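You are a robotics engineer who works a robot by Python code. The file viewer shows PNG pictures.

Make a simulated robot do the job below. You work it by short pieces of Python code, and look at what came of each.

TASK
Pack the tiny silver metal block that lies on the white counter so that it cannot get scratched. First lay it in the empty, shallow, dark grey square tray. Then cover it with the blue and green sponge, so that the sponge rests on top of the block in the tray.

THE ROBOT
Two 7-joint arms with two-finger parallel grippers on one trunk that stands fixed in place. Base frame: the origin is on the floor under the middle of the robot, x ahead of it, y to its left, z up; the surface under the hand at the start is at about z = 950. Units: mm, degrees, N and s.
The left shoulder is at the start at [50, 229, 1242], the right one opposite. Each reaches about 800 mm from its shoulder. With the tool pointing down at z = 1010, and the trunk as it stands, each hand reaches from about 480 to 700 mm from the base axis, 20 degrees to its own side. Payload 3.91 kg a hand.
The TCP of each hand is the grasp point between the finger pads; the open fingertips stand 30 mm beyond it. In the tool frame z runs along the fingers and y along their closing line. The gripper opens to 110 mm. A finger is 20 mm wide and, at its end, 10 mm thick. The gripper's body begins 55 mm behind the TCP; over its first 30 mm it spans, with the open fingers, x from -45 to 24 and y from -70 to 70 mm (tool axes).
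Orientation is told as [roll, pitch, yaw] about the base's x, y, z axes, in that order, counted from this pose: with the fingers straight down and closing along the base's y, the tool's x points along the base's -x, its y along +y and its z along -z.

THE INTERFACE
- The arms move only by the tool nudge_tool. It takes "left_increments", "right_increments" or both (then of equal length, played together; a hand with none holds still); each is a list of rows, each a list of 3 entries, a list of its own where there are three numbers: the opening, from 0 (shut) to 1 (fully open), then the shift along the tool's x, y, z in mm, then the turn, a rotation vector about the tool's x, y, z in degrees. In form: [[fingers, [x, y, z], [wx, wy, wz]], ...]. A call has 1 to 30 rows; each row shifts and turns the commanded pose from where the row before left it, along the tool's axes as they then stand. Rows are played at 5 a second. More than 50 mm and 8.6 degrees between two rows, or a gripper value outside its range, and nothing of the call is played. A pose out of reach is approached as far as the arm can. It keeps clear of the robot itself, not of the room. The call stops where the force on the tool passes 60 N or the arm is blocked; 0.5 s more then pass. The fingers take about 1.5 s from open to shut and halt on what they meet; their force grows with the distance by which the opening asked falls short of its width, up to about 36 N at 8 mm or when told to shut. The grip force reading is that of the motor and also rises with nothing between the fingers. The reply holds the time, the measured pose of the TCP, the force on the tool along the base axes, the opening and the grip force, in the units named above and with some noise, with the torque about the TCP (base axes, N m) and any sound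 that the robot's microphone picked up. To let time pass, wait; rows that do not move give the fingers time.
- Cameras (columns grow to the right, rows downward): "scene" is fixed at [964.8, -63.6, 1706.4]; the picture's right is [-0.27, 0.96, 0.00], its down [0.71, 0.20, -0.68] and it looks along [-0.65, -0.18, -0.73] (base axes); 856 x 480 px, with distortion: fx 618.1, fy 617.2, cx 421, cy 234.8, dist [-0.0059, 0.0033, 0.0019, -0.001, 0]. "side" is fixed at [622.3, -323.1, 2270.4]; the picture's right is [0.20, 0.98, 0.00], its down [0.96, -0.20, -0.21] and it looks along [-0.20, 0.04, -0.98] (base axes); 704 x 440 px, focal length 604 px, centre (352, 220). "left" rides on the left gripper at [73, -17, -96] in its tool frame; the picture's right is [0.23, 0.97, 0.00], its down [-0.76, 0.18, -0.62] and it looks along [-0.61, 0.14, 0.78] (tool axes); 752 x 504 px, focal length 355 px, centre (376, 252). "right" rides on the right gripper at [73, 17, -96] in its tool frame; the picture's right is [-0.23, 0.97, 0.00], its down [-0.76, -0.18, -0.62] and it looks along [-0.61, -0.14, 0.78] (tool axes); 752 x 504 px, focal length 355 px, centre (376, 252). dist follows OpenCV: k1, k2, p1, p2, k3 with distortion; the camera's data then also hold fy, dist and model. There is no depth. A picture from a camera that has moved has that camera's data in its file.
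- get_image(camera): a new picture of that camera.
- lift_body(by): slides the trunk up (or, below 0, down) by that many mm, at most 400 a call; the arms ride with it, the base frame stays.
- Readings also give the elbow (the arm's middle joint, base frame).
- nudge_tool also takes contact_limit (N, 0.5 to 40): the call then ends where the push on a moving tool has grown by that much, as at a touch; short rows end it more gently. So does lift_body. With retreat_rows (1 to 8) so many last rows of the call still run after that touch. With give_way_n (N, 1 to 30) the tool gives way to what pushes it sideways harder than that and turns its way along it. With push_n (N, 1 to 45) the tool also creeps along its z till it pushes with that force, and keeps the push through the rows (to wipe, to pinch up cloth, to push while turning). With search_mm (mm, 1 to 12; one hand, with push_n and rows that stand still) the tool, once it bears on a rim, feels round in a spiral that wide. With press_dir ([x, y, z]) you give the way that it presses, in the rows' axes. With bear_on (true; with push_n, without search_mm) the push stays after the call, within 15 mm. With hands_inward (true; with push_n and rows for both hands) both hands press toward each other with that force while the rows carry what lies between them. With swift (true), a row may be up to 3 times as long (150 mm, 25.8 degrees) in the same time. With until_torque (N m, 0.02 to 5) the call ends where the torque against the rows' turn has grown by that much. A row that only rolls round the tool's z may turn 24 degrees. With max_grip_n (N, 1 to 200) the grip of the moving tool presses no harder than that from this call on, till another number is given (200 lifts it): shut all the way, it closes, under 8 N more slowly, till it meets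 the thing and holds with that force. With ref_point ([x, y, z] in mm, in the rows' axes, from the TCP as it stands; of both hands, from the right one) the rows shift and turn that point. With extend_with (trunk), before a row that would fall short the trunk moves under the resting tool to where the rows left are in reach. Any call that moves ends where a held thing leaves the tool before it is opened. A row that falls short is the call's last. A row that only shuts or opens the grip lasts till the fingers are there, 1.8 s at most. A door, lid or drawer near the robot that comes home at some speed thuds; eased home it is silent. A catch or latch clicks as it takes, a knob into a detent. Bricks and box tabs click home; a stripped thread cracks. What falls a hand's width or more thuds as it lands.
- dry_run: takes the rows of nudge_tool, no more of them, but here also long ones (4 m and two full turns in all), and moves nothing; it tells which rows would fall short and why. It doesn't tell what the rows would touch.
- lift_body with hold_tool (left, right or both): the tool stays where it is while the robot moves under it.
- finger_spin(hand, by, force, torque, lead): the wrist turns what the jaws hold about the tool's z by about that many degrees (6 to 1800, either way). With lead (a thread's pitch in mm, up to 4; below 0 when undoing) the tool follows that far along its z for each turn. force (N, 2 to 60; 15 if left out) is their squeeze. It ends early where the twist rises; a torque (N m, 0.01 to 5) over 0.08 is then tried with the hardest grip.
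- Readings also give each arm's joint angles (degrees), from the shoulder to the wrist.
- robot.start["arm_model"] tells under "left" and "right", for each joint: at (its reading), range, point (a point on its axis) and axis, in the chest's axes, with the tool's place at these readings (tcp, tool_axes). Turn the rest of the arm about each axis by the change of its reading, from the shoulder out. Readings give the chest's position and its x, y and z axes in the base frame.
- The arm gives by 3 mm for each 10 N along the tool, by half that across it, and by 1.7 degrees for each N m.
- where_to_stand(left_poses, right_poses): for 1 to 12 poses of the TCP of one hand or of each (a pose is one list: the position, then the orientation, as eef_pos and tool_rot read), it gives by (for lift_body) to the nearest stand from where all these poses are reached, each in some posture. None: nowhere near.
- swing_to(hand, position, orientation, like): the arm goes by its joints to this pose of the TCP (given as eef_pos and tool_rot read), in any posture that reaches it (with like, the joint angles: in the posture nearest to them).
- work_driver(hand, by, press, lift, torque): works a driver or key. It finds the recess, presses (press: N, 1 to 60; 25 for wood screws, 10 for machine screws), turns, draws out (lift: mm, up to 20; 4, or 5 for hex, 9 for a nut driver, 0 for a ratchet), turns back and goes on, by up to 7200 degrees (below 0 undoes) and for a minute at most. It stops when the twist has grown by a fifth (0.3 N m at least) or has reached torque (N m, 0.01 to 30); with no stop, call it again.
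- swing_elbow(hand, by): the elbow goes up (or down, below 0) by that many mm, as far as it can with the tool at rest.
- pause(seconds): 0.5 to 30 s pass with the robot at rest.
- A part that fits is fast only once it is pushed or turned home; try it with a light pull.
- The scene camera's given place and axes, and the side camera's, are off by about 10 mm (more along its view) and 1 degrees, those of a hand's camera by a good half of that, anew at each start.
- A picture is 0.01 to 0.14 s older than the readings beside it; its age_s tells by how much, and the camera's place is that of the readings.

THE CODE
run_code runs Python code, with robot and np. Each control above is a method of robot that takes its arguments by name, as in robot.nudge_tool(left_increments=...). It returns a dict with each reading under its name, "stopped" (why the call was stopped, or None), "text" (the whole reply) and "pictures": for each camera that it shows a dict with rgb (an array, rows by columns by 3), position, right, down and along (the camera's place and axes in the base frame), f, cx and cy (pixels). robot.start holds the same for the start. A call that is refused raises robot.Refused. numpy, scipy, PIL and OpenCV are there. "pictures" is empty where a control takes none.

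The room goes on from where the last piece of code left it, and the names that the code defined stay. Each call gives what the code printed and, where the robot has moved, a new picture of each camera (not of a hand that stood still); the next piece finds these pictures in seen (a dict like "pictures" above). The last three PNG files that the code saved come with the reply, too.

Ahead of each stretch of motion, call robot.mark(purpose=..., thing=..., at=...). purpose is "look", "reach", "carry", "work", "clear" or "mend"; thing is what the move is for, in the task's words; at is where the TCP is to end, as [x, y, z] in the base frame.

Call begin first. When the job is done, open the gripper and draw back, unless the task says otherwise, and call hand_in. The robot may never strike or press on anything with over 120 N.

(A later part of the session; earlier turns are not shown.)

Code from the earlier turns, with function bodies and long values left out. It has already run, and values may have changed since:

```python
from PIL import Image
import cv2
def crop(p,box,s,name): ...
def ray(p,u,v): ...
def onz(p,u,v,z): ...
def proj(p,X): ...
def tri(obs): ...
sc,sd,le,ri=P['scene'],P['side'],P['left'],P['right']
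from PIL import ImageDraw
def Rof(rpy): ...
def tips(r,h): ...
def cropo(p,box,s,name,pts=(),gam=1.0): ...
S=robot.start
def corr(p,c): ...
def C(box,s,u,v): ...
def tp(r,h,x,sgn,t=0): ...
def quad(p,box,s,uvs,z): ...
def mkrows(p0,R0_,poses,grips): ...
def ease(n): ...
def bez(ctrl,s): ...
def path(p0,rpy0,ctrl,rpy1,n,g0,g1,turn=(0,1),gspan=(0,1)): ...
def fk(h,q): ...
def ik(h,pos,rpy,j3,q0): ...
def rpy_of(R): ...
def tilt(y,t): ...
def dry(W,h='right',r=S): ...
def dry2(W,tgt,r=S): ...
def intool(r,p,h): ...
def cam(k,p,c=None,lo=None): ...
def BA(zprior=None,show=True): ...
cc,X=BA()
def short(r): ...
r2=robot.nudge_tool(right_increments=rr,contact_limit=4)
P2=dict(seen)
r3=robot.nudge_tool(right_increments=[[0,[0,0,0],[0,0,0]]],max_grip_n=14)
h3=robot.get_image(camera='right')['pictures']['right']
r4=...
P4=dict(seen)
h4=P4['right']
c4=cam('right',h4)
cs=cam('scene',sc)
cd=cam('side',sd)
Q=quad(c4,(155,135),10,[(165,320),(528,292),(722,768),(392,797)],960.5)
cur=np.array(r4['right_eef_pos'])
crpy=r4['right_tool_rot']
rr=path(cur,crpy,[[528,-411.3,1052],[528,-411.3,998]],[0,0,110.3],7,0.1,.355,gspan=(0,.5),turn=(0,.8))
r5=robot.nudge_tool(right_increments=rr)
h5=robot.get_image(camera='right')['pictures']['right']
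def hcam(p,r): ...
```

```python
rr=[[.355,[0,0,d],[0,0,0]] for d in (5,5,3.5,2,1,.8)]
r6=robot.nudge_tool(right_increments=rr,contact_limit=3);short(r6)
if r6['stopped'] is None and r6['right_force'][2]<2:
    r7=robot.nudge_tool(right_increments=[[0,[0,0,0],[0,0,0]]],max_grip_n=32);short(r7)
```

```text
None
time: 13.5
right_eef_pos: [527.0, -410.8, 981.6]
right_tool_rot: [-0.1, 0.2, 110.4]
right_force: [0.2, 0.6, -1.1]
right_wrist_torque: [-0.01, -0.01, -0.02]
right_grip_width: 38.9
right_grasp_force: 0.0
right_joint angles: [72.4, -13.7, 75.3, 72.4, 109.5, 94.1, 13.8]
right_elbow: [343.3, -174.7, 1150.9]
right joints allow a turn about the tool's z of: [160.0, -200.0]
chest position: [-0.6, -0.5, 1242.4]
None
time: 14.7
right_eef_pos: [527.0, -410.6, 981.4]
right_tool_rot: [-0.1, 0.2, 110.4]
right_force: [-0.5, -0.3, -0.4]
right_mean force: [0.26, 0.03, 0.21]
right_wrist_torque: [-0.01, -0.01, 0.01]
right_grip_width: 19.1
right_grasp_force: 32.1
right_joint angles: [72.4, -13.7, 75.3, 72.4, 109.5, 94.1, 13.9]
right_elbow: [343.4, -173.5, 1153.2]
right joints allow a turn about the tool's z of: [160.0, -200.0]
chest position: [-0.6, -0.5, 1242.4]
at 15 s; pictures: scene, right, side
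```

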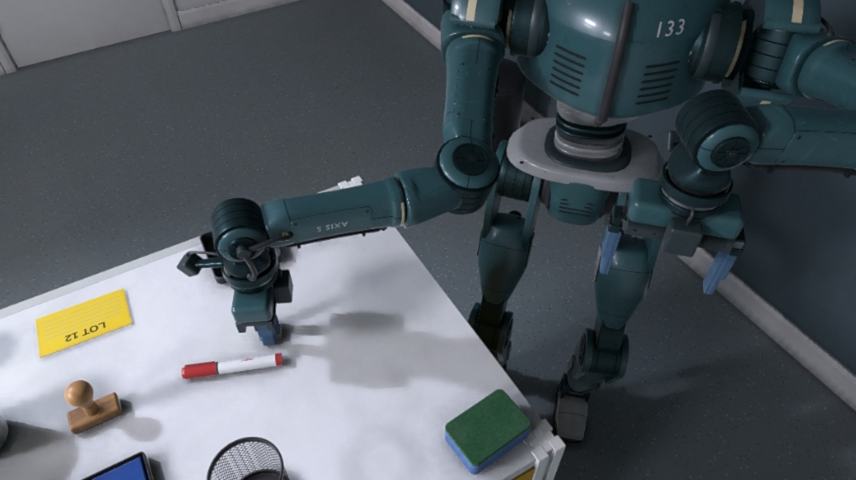

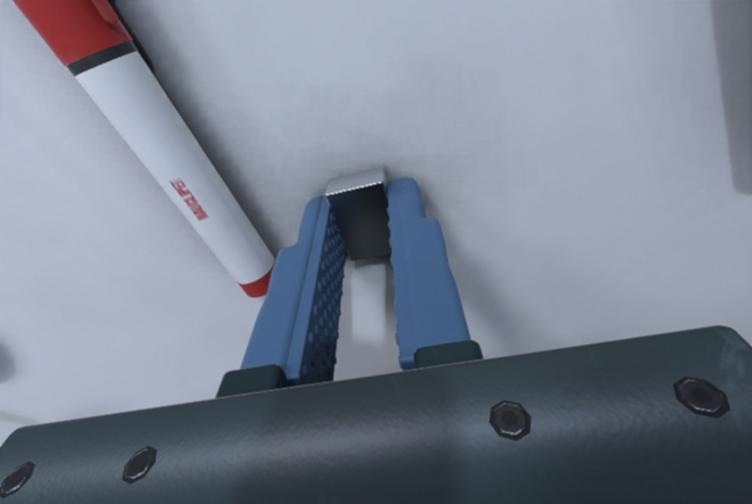

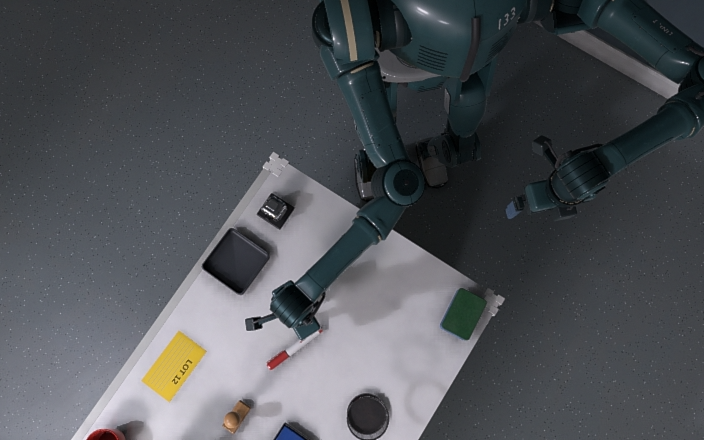

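```python
P7=dict(seen)
cur=np.array([527.3,-411.2,980.8]);crpy=[-.05,.1,110.35]
robot.mark(purpose='carry',thing='tiny silver metal block',at=[391,-527,984])
ctrl=[[527.3,-411.2,1030],[480,-451,1020],[391,-527.2,1022],[391,-527.2,1003]]
print(bez([cur]+ctrl,ease(16)))
rr=path(cur,crpy,ctrl,[0,0,133.2],16,0,0,turn=(.1,.92))
r8=robot.nudge_tool(right_increments=rr);short(r8)
```

```text
[[ 527.  -411.4  986.7]
 [ 525.3 -412.9  995. ]
 [ 520.5 -416.9 1003.9]
 [ 512.3 -423.9 1010.8]
 [ 501.9 -432.7 1015.2]
 [ 490.1 -442.7 1017.7]
 [ 477.7 -453.2 1019.1]
 [ 465.  -464.1 1019.5]
 [ 452.3 -474.9 1019.3]
 [ 439.8 -485.5 1018.6]
 [ 428.  -495.6 1017.4]
 [ 417.1 -504.9 1015.9]
 [ 407.4 -513.1 1013.8]
 [ 399.4 -520.  1011.2]
 [ 393.4 -525.1 1007.7]
 [ 391.  -527.2 1003. ]]
None
time: 18.2
right_eef_pos: [392.3, -527.3, 1002.4]
right_tool_rot: [-0.1, 0.1, 132.9]
right_force: [0.5, 0.8, -1.2]
right_wrist_torque: [0.0, 0.04, -0.01]
right_grip_width: 19.1
right_grasp_force: 32.3
right_joint angles: [71.3, -2.6, 78.6, 90.9, 108.9, 100.3, -37.6]
right_elbow: [343.8, -234.3, 1146.8]
right joints allow a turn about the tool's z of: [210.0, -140.0]
chest position: [-0.2, -0.7, 1241.1]
at 18 s; pictures: scene, right, side
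```

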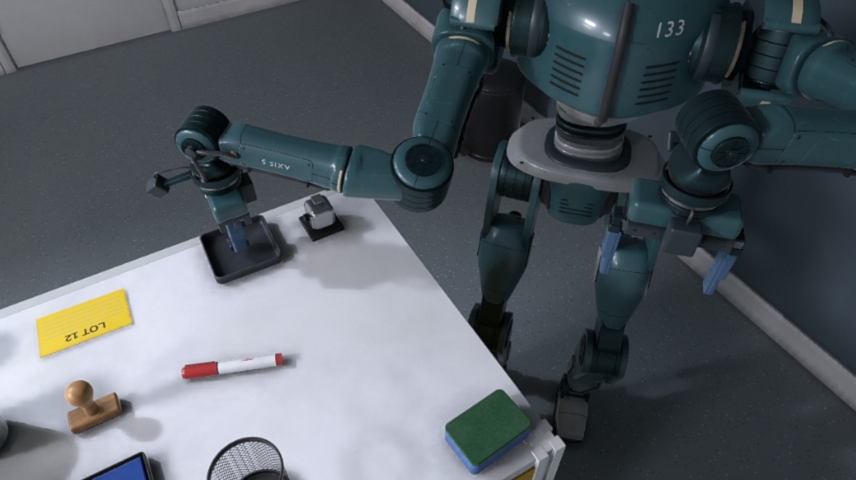

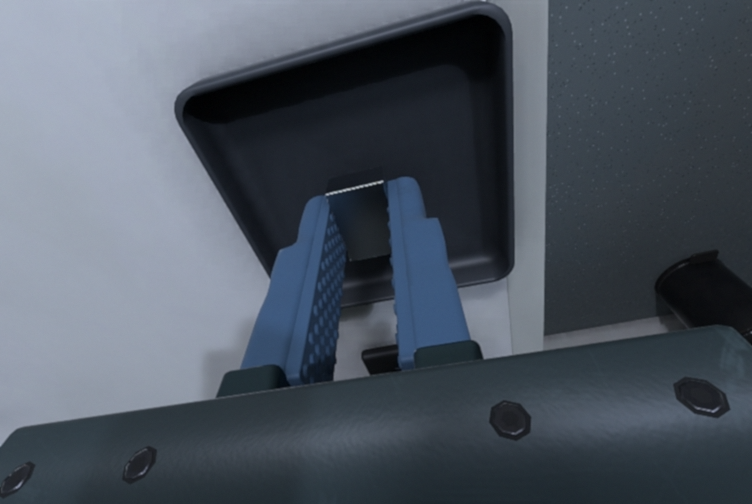

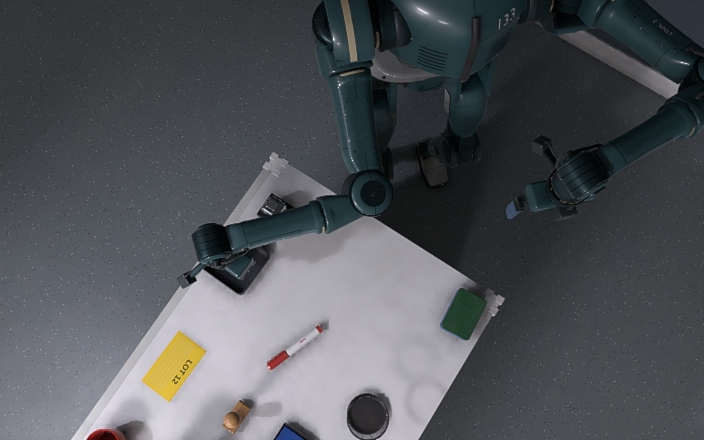

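```python
P8=dict(seen);c8=hcam(P8['right'],r8)
def rect(p,cen,yaw,z,name,half=70,s=7,gam=.6,grid=10):
    a=np.radians(yaw);ex=np.array([np.cos(a),np.sin(a),0]);ey=np.array([-np.sin(a),np.cos(a),0])
    g=(np.arange(2*half*s)+.5)/s-half
    U,V=np.meshgrid(g,g)   # picture right = ey, picture down = ex
    Xw=np.array([cen[0],cen[1],z])+U.reshape(-1,1)*ey+V.reshape(-1,1)*ex
    uv=proj(p,Xw)-.5
    im=cv2.remap(np.array(p['rgb']).astype(np.uint8),uv[0].reshape(U.shape).astype('f4'),uv[1].reshape(U.shape).astype('f4'),cv2.INTER_CUBIC)
    im=Image.fromarray((255*(im/255.)**gam).astype(np.uint8));d=ImageDraw.Draw(im)
    for i in range(-half,half+1,grid):
        for j in range(-half,half+1,grid):
            x,y=(i+half)*s,(j+half)*s;k=3 if i==0 and j==0 else 1;d.ellipse([x-k,y-k,x+k,y+k],fill=(255,0,0))
    im.save(name)
rect(c8,(391,-527.2),133.2,966,'a.png')
rect(hcam(h4,r4),(391,-527.2),133.2,966,'b.png')
rect(hcam(ri,S),(391,-527.2),133.2,966,'c.png')
```

```text
at 18 s; pictures: a.png, b.png, c.png
```

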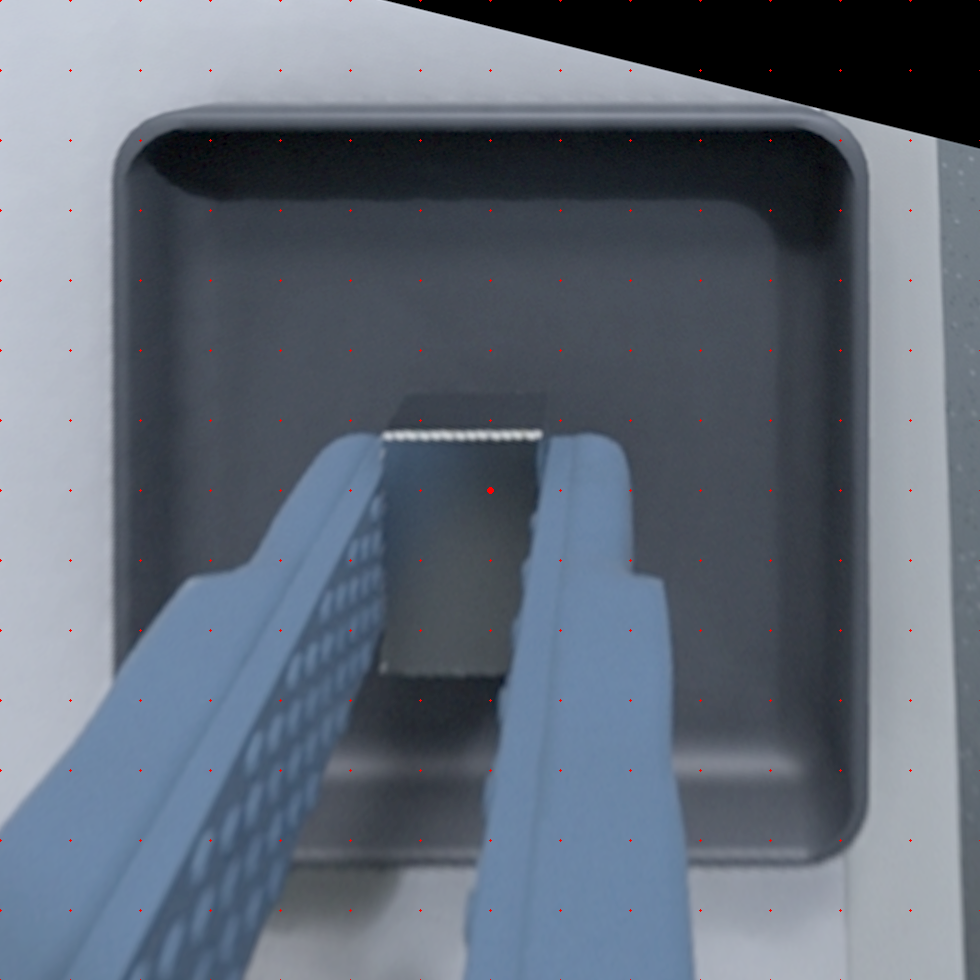

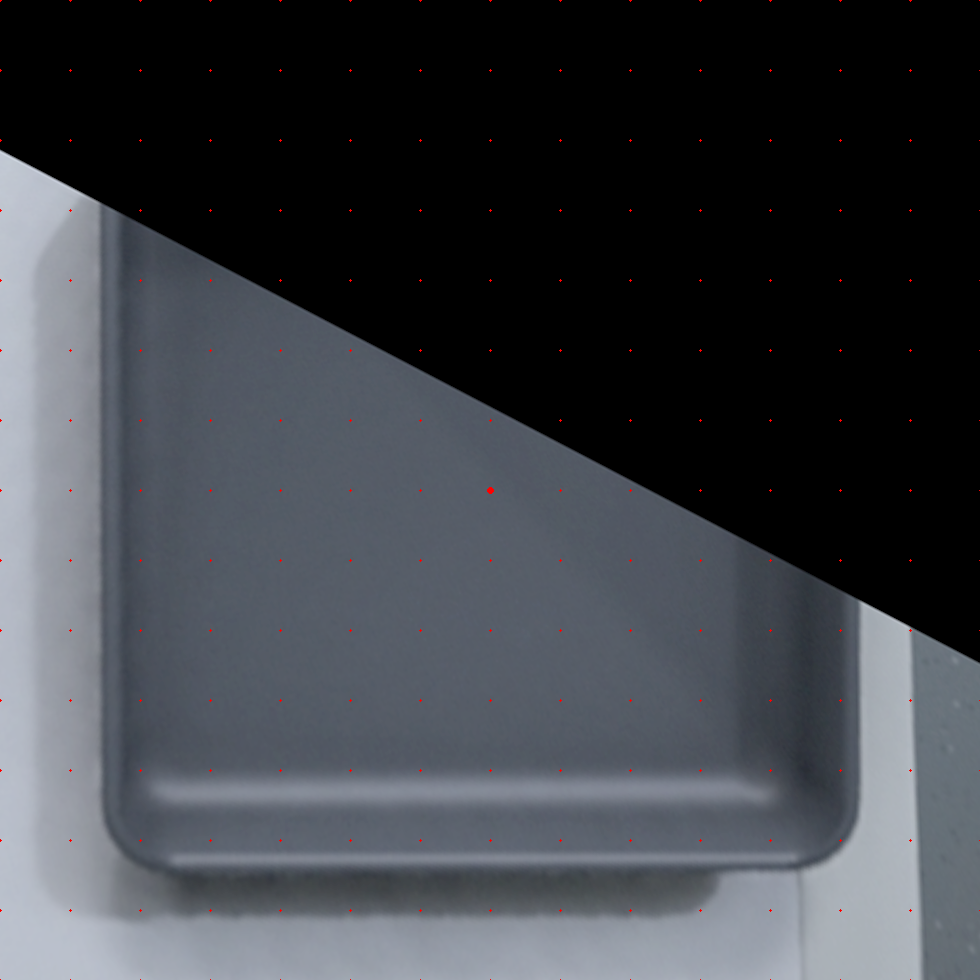

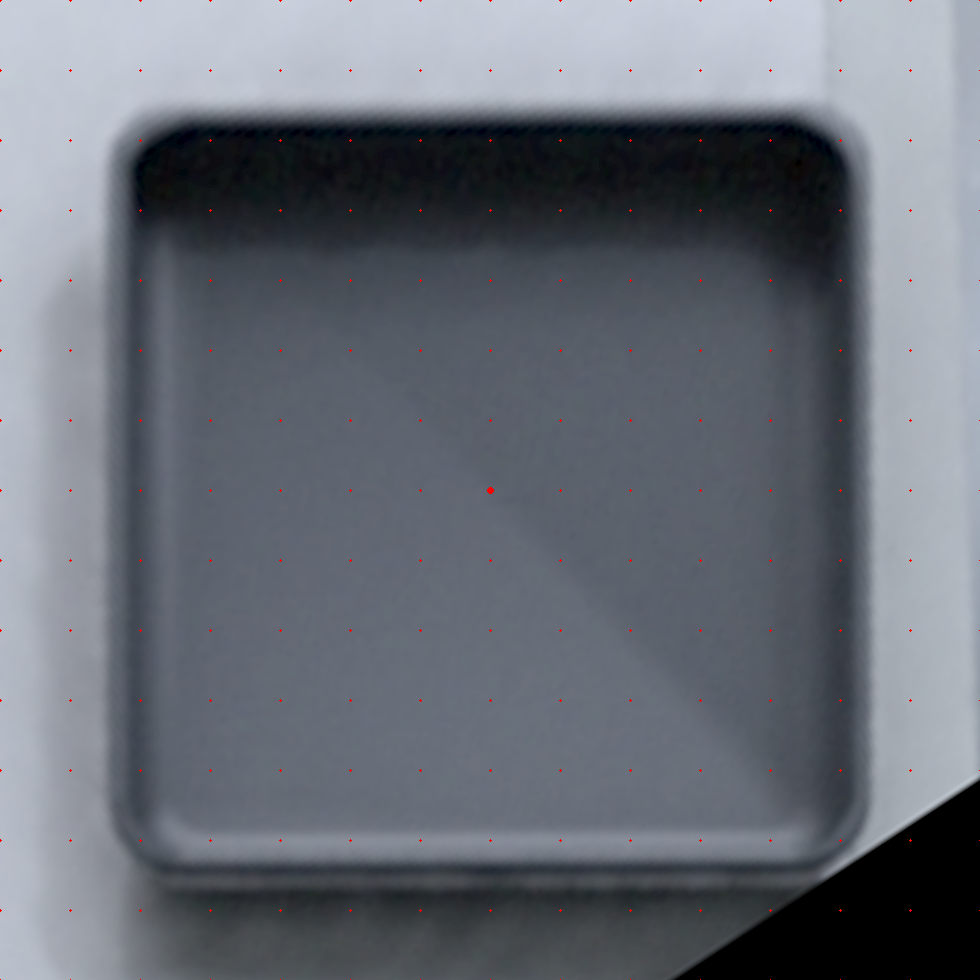

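```python
rr=[[0,[0,y,d],[0,0,0]] for y,d in ((.4,4.5),(.3,4.5),(0,3.5),(0,2.5),(0,1.5),(0,1),(0,.8),(0,.7),(0,.6),(0,.6),(0,.6),(0,.6),(0,.6),(0,.6))]
r9=robot.nudge_tool(right_increments=rr,contact_limit=2.5);short(r9)
```

```text
stopped in row 9 (right hand): the force on the tool changed by as much as was asked; the commanded pose now lies on the row's line, as far along as the tool got
time: 20.6
right_eef_pos: [391.2, -528.0, 985.1]
right_tool_rot: [0.0, 0.1, 132.9]
right_force: [0.0, -0.1, 0.2]
right_wrist_torque: [-0.04, 0.01, -0.02]
right_grip_width: 19.1
right_grasp_force: 31.7
right_joint angles: [69.8, -2.8, 80.0, 90.4, 110.3, 98.5, -37.2]
right_elbow: [339.6, -236.2, 1138.0]
right joints allow a turn about the tool's z of: [210.0, -140.0]
chest position: [-0.2, -0.6, 1241.1]
stopped in row 9 (right hand): the force on the tool changed by as much as was asked; the commanded pose now lies on the row's line, as far along as the tool got
at 21 s; pictures: scene, right, side
```

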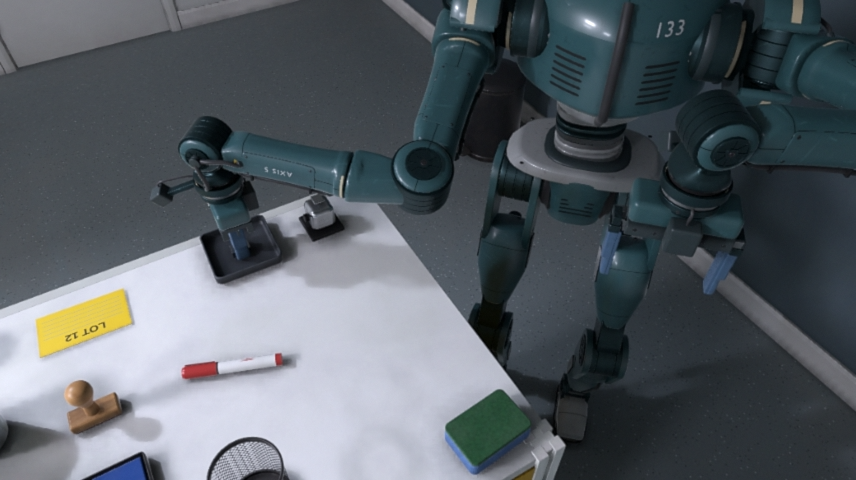

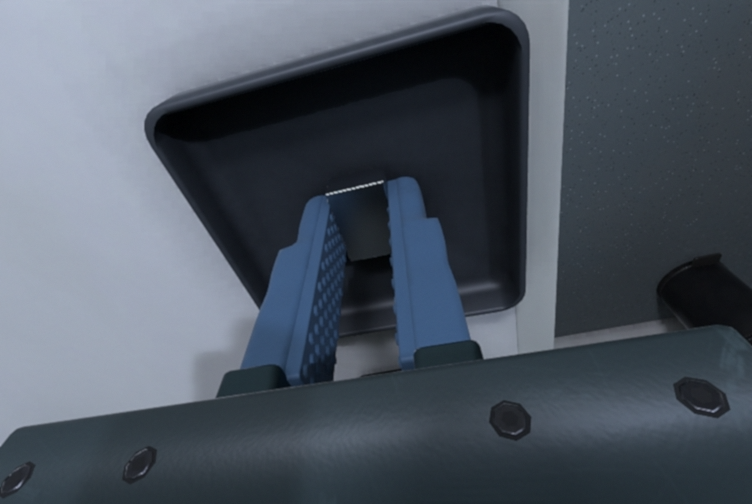

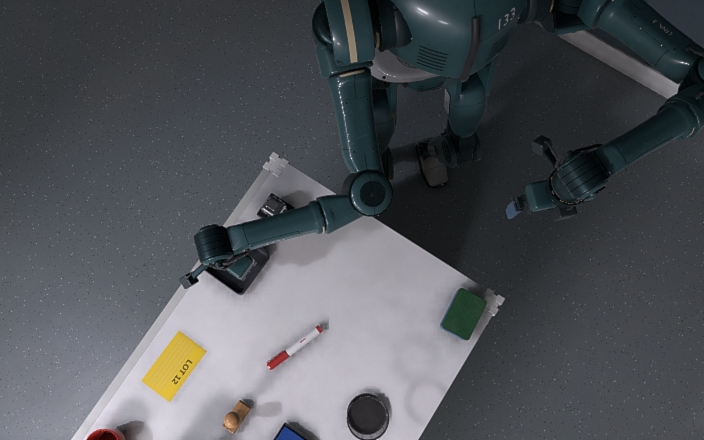

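```python
cur=np.array([391.1,-527.6,985.1]);crpy=[0,0.05,133.05]
rel=[[.36,[0,0,0],[0,0,0]]]+[[.36,[0,0,-d],[0,0,0]] for d in (6,11,13)]
cur2=cur+[0,0,30]
ctrl=[[400,-519,1050],[620,-340,1045],[602.5,-79,1027]]
go=path(cur2,crpy,ctrl,tilt(140.8,-10),17,.36,.85,turn=(0,.7),gspan=(.05,.7))
print(bez([cur2]+ctrl,ease(17)))
print(robot.dry_run(right_increments=rel+go+mkrows([602.5,-79,1027],Rof(tilt(140.8,-10)),[(np.array([602.5,-79,984.]),Rof(tilt(140.8,-10)))],[.85]))['text'])
```

```text
[[ 398.9 -520.7 1024. ]
 [ 413.1 -507.6 1030. ]
 [ 431.  -489.9 1034.3]
 [ 451.5 -468.  1037.4]
 [ 473.4 -442.3 1039.5]
 [ 495.9 -413.3 1040.6]
 [ 517.8 -381.3 1041. ]
 [ 538.3 -347.  1040.6]
 [ 556.7 -311.  1039.7]
 [ 572.3 -274.1 1038.4]
 [ 584.6 -237.4 1036.7]
 [ 593.6 -201.9 1034.8]
 [ 599.4 -168.6 1032.8]
 [ 602.5 -138.7 1031. ]
 [ 603.5 -113.2 1029.3]
 [ 603.2  -93.  1028. ]
 [ 602.5  -79.  1027. ]]
every row is in reach
at 21 s; pictures: scene, side
```

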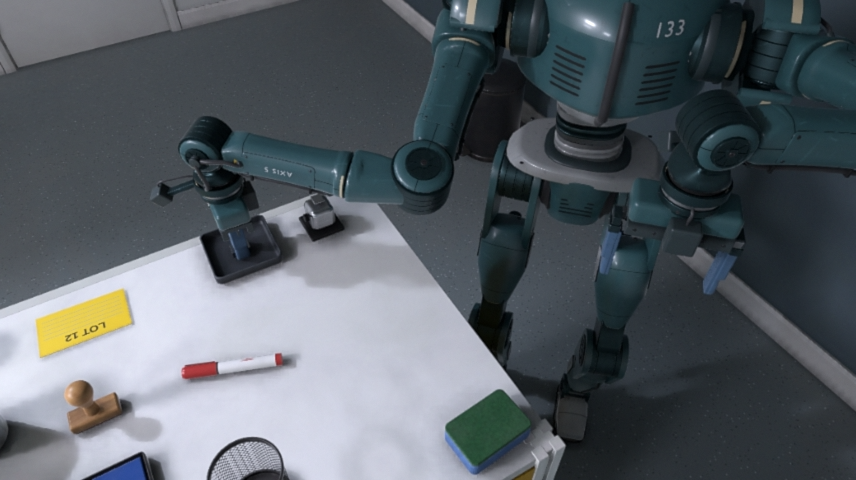

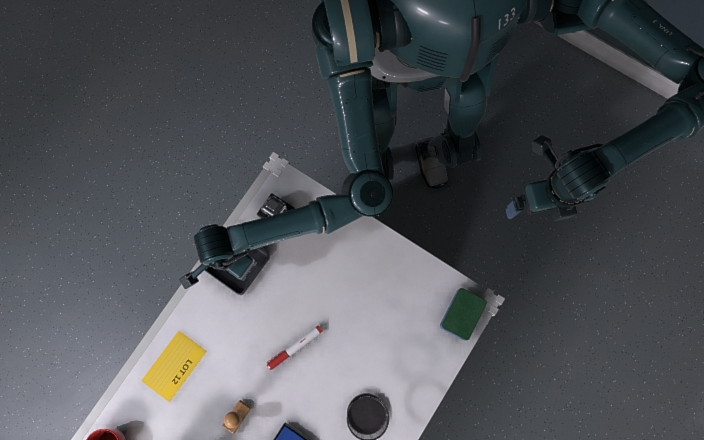

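```python
robot.mark(purpose='clear',thing='tiny silver metal block',at=cur2.tolist())
r10=robot.nudge_tool(right_increments=rel);short(r10)
h10=r10['pictures'].get('right') or robot.get_image(camera='right')['pictures']['right']
rect(hcam(h10,r10),(391,-527.2),133.2,964,'a.png')
if r10['stopped'] is None and r10['right_grip_width']>35:
    robot.mark(purpose='reach',thing='blue and green sponge',at=[602.5,-79,984.5])
    r11=robot.nudge_tool(right_increments=go);short(r11)
```

```text
None
time: 22.1
right_eef_pos: [390.2, -529.0, 1014.5]
right_tool_rot: [0.0, 0.1, 132.9]
right_force: [0.3, -0.1, 0.4]
right_wrist_torque: [-0.04, 0.03, -0.01]
right_grip_width: 40.2
right_grasp_force: 0.1
right_joint angles: [73.5, -2.6, 79.1, 91.2, 106.5, 100.0, -38.4]
right_elbow: [349.4, -232.9, 1157.0]
right joints allow a turn about the tool's z of: [210.0, -140.0]
chest position: [-0.3, 1.1, 1242.1]
None
time: 25.9
right_eef_pos: [602.7, -77.9, 1026.1]
right_tool_rot: [0.1, -10.0, 140.6]
right_force: [0.3, -0.7, 0.2]
right_wrist_torque: [-0.02, 0.0, -0.01]
right_grip_width: 92.3
right_grasp_force: 0.1
right_joint angles: [72.6, -23.5, 35.5, 36.0, 145.1, 108.8, 41.7]
right_elbow: [330.0, -115.7, 1169.0]
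right joints allow a turn about the tool's z of: [130.0, -210.0]
chest position: [-0.3, -0.0, 1242.1]
at 26 s; pictures: scene, right, side, a.png
```

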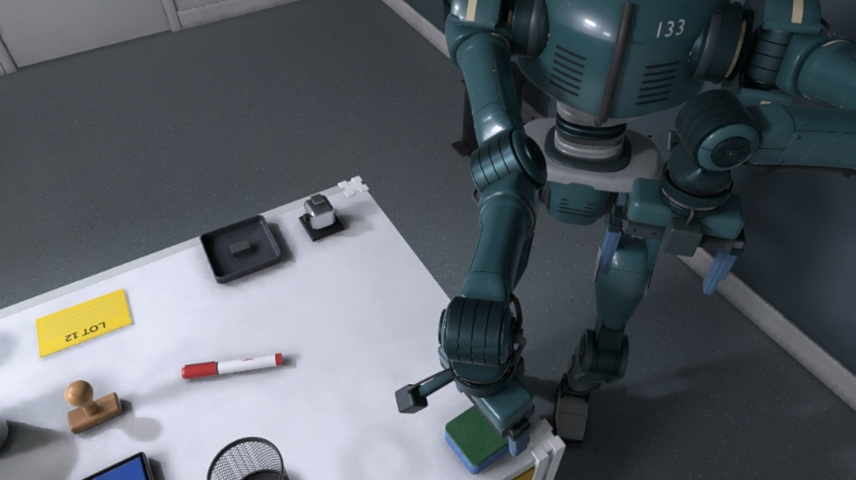

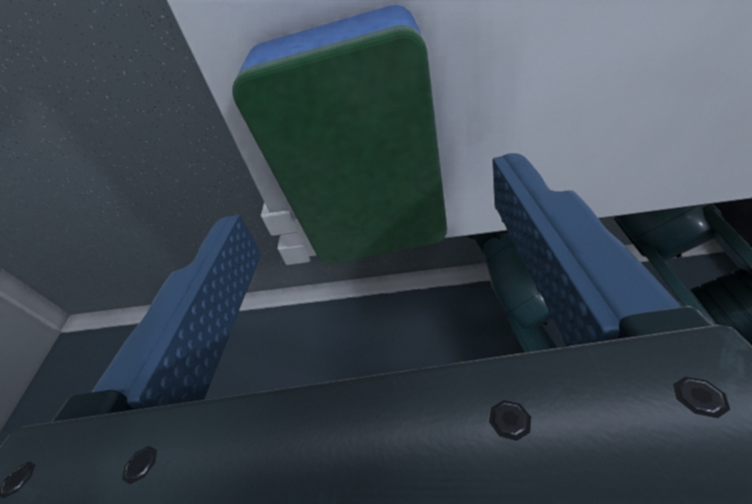

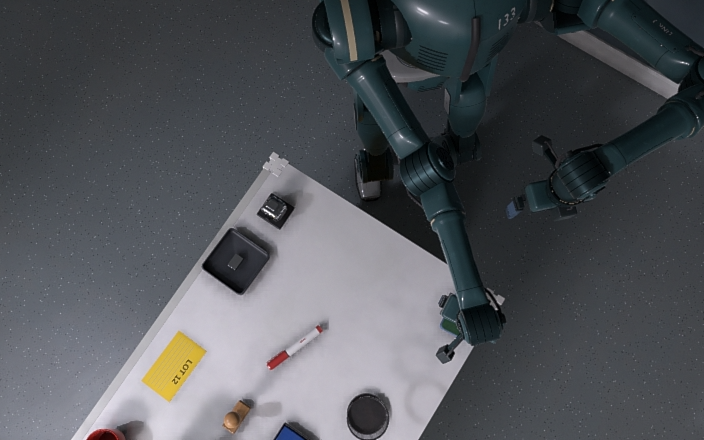

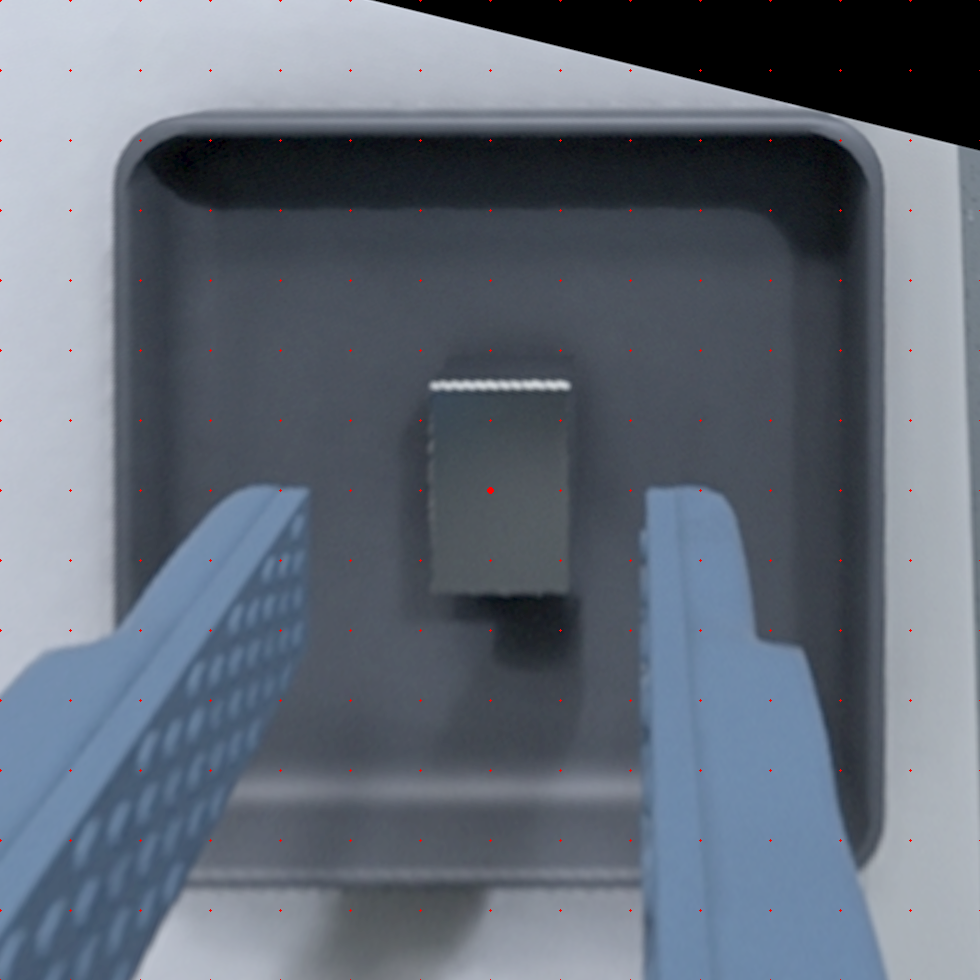

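```python
P11=dict(seen);c11=hcam(P11['right'],r11)
rect(c11,(600,-77),140.8,977,'a.png')
rect(cs,(600,-77),140.8,977,'b.png')
rect(c11,(600,-77),140.8,948.5,'c.png')
```

```text
at 26 s; pictures: a.png, b.png, c.png
```

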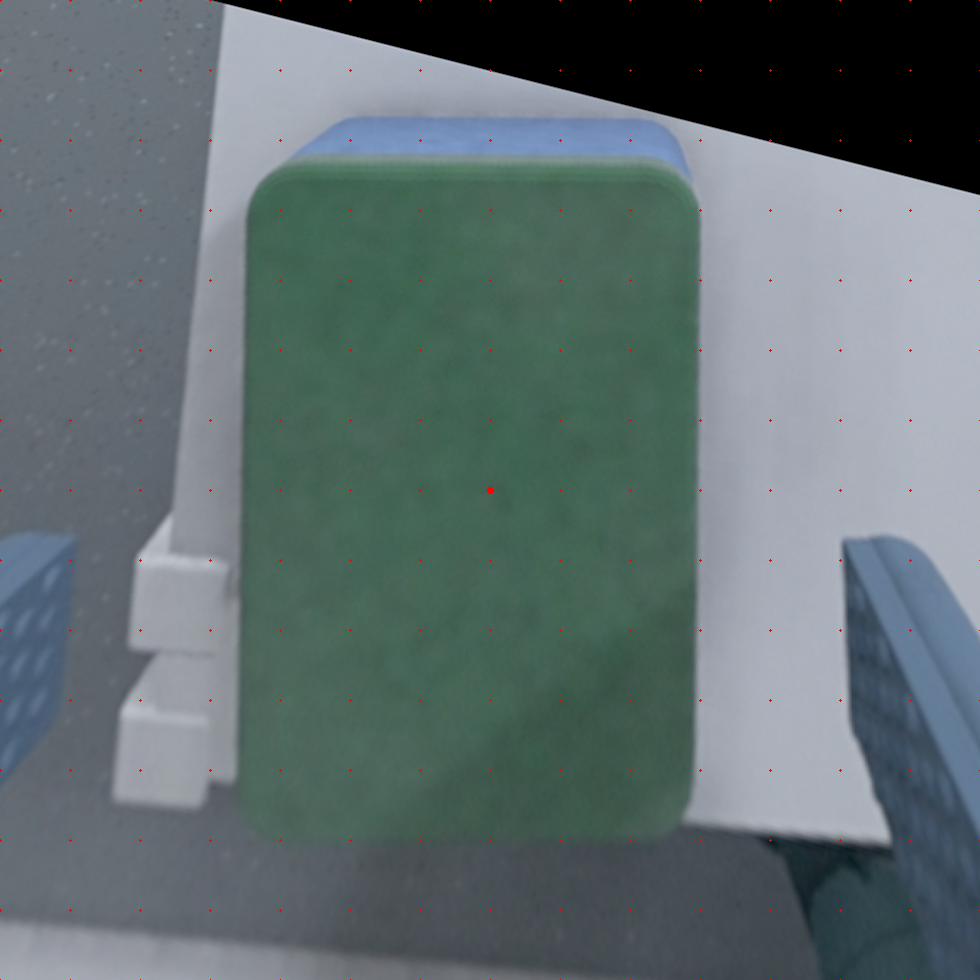

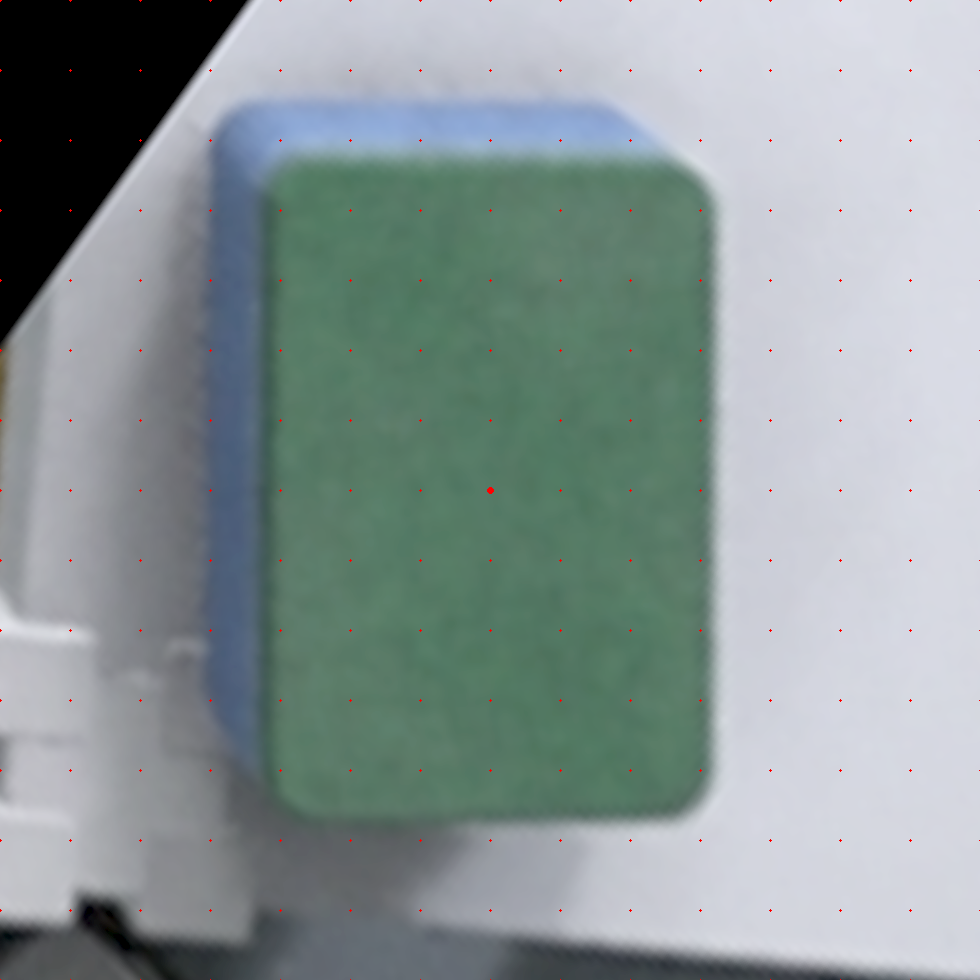

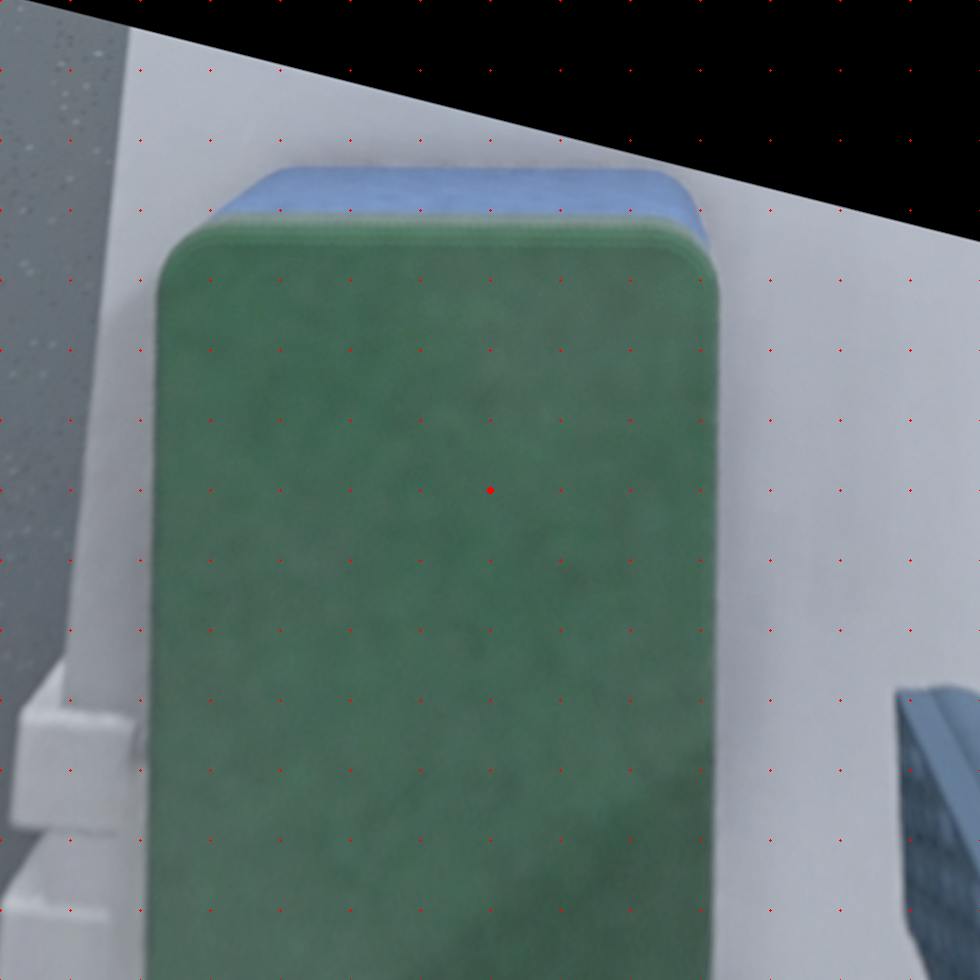

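```python
cur=np.array([602.6,-78.2,1026.4]);crpy=[0.05,-10,140.7]
rr=path(cur,crpy,[[603.2,-75.9,1008],[603.2,-75.9,985]],tilt(140.2,-10),6,.85,.85)
t=robot.dry_run(right_increments=rr)['text'];print(t)
if t.startswith('every'):
    robot.mark(purpose='reach',thing='blue and green sponge',at=[603.2,-75.9,985])
    r12=robot.nudge_tool(right_increments=rr);short(r12)
    h12=robot.get_image(camera='right')['pictures']['right']
    rect(hcam(h12,r12),(600.5,-73.7),140.2,977,'a.png')
```

```text
every row is in reach
None
time: 27.5
right_eef_pos: [603.2, -76.2, 985.5]
right_tool_rot: [0.0, -10.1, 140.2]
right_force: [0.2, 0.1, -1.0]
right_wrist_torque: [0.01, 0.04, -0.01]
right_grip_width: 92.3
right_grasp_force: 0.1
right_joint angles: [70.3, -22.6, 36.7, 32.2, 144.8, 103.0, 42.7]
right_elbow: [329.1, -121.0, 1160.6]
right joints allow a turn about the tool's z of: [130.0, -220.0]
chest position: [-0.4, -0.0, 1242.1]
at 28 s; pictures: scene, right, side, a.png
```

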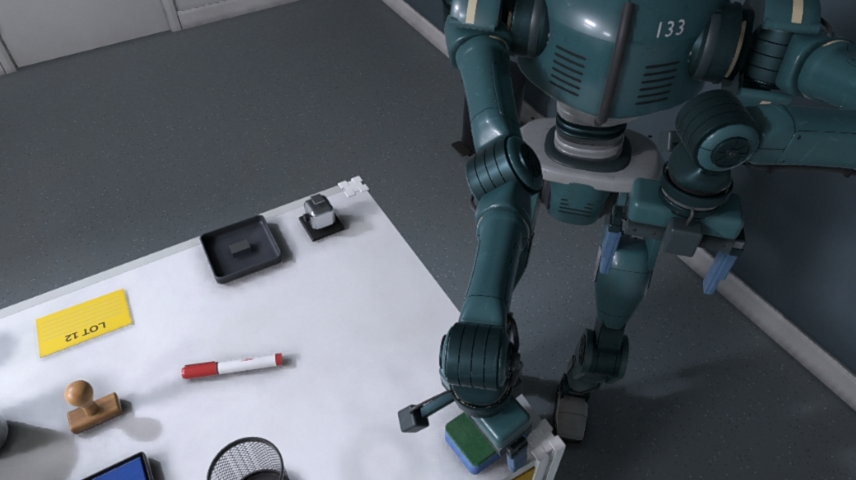

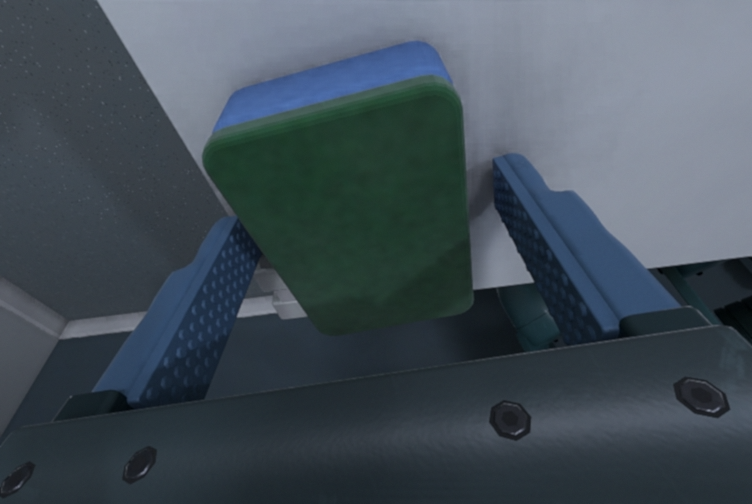

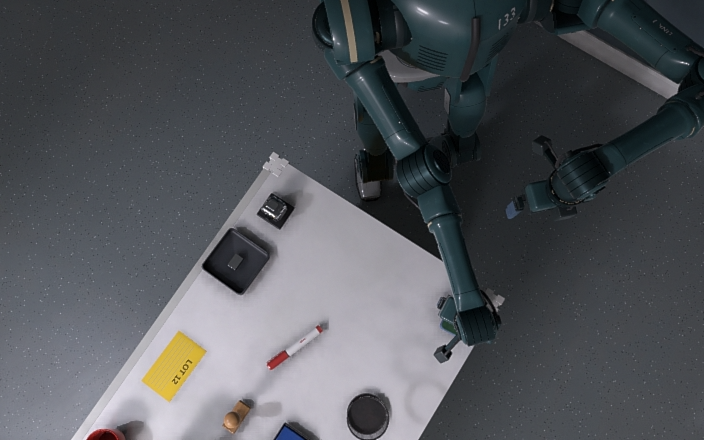

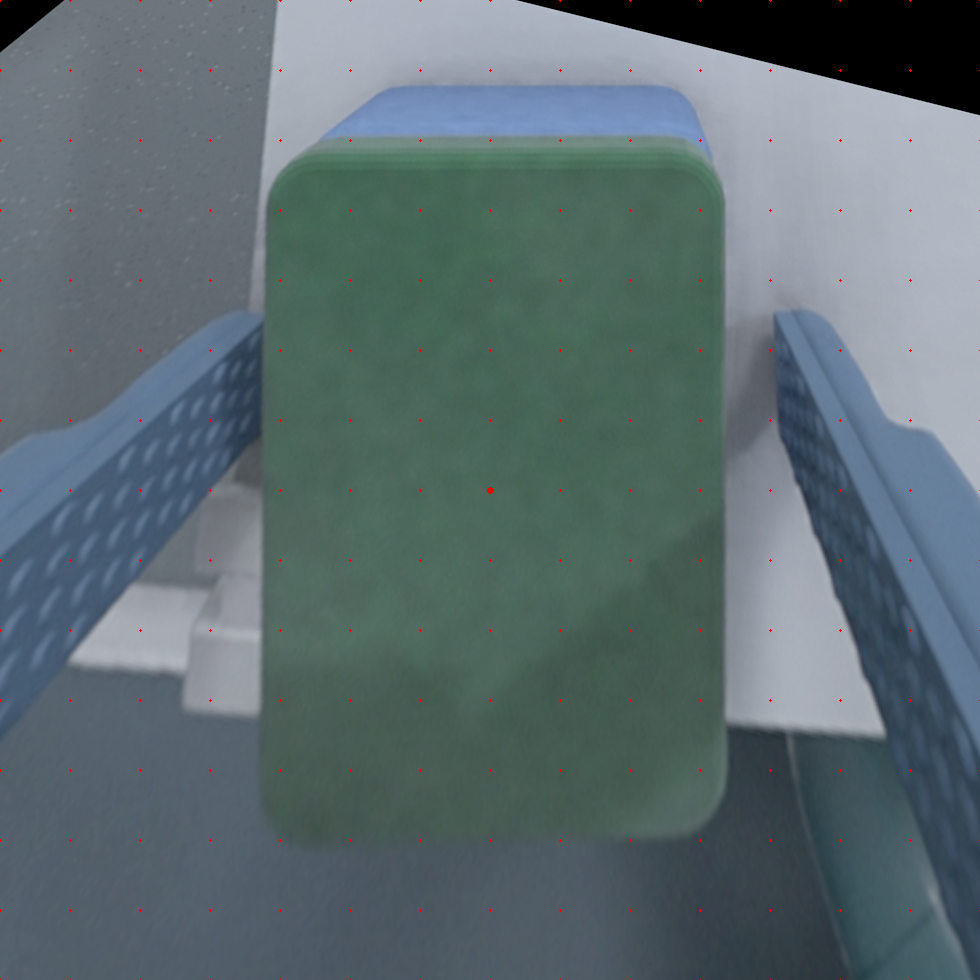

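```python
r13=robot.nudge_tool(right_increments=[[0,[0,0,0],[0,0,0]]],max_grip_n=15);short(r13)
h13=robot.get_image(camera='right')['pictures']['right']
rect(hcam(h13,r13),(600.5,-73.7),140.2,979,'a.png')
```

```text
None
time: 31.5
right_eef_pos: [603.1, -76.8, 985.9]
right_tool_rot: [0.0, -10.0, 140.2]
right_force: [-0.4, -0.2, 1.1]
right_mean force: [-0.13, 0.01, 0.2]
right_wrist_torque: [0.0, -0.02, 0.01]
right_grip_width: 37.5
right_grasp_force: 9.0
right_joint angles: [70.3, -22.7, 36.7, 32.4, 144.7, 103.2, 42.6]
right_elbow: [329.0, -120.1, 1157.7]
right joints allow a turn about the tool's z of: [130.0, -220.0]
chest position: [-0.5, -0.0, 1242.1]
at 32 s; pictures: scene, right, side, a.png
```

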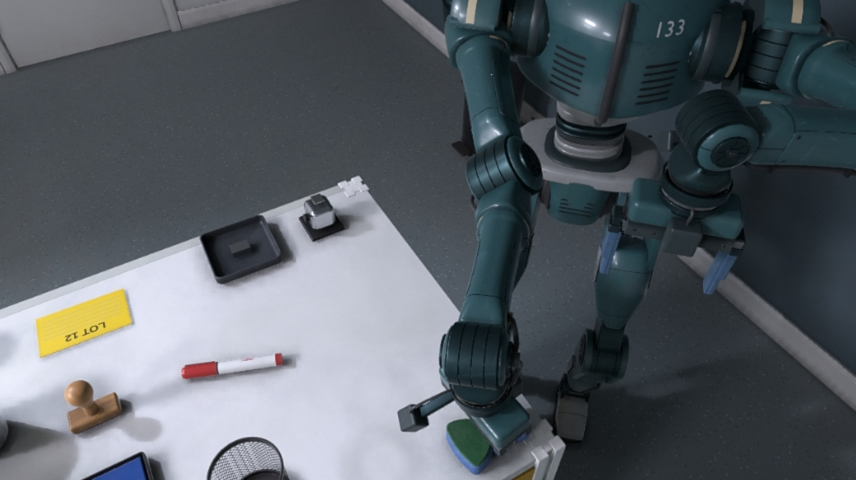

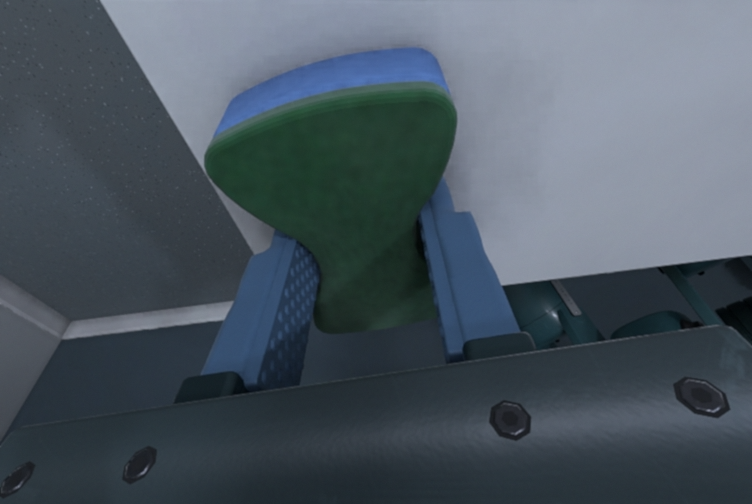

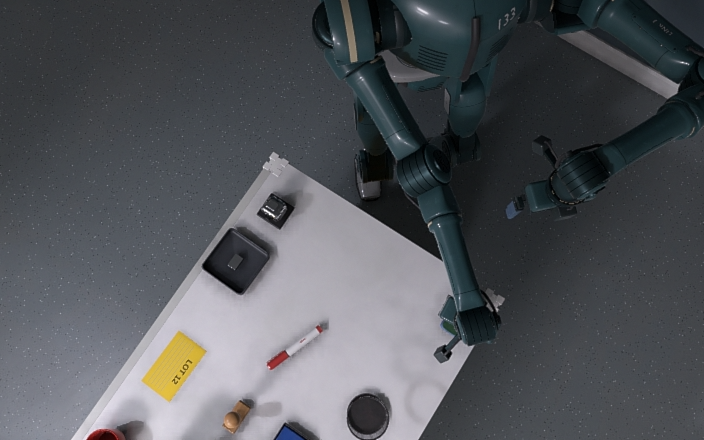

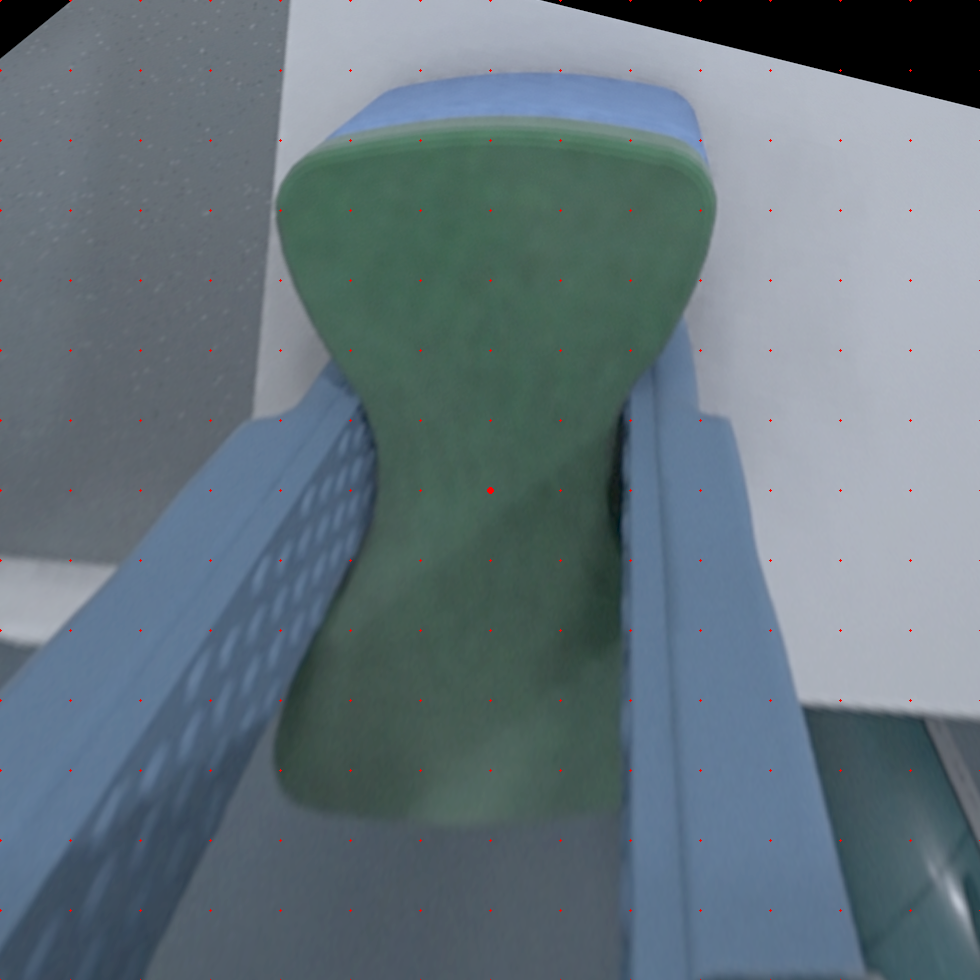

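```python
cur=np.array([603.1,-76.4,985.5]);crpy=[0,-10,140.2];g=.325
ctrl=[[603.1,-76.4,1060],[615,-130,1030],[600,-350,1035],[392.8,-529.9,1050],[392.8,-529.9,1015]]
print(bez([cur]+ctrl,ease(26)))
rr=path(cur,crpy,ctrl,tilt(133.2,-10),26,g,g,turn=(.1,.9))
t=robot.dry_run(right_increments=rr)['text'];print(t)
if t.startswith('every'):
    robot.mark(purpose='carry',thing='blue and green sponge',at=[392.8,-529.9,1001])
    r14=robot.nudge_tool(right_increments=rr);short(r14)
    h14=robot.get_image(camera='right')['pictures']['right']
    rect(hcam(h14,r14),(391,-527.5),133.2,966,'a.png')
    rect(hcam(h14,r14),(391,-527.5),133.2,r14['right_eef_pos'][2]-7.3,'b.png')
```

```text
[[ 603.2  -76.8  994.4]
 [ 603.5  -79.  1005.9]
 [ 604.1  -86.5 1018.2]
 [ 604.1 -100.8 1026.8]
 [ 602.9 -119.2 1031.6]
 [ 600.4 -139.9 1034.2]
 [ 596.5 -162.3 1035.7]
 [ 591.2 -185.8 1036.6]
 [ 584.6 -210.3 1037.1]
 [ 576.6 -235.4 1037.3]
 [ 567.5 -260.9 1037.5]
 [ 557.2 -286.5 1037.6]
 [ 545.8 -311.9 1037.6]
 [ 533.5 -336.8 1037.6]
 [ 520.5 -361.1 1037.5]
 [ 507.  -384.6 1037.3]
 [ 493.  -406.9 1037. ]
 [ 478.9 -428.  1036.5]
 [ 464.8 -447.6 1035.8]
 [ 451.1 -465.7 1034.8]
 [ 437.9 -482.  1033.4]
 [ 425.5 -496.4 1031.6]
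 [ 414.2 -508.7 1029.3]
 [ 404.4 -518.9 1026.2]
 [ 396.5 -526.5 1021.8]
 [ 392.8 -529.9 1015. ]]
every row is in reach
None
time: 37.2
right_eef_pos: [393.1, -530.4, 1015.8]
right_tool_rot: [0.1, -10.3, 133.4]
right_force: [0.4, 0.5, 0.3]
right_wrist_torque: [-0.01, 0.02, -0.01]
right_grip_width: 37.4
right_grasp_force: 8.6
right_joint angles: [82.8, 2.1, 88.6, 80.2, 91.1, 98.7, -36.1]
right_elbow: [356.5, -260.6, 1201.8]
right joints allow a turn about the tool's z of: [200.0, -140.0]
chest position: [-1.0, 0.3, 1241.1]
at 37 s; pictures: scene, right, side, a.png, b.png
```

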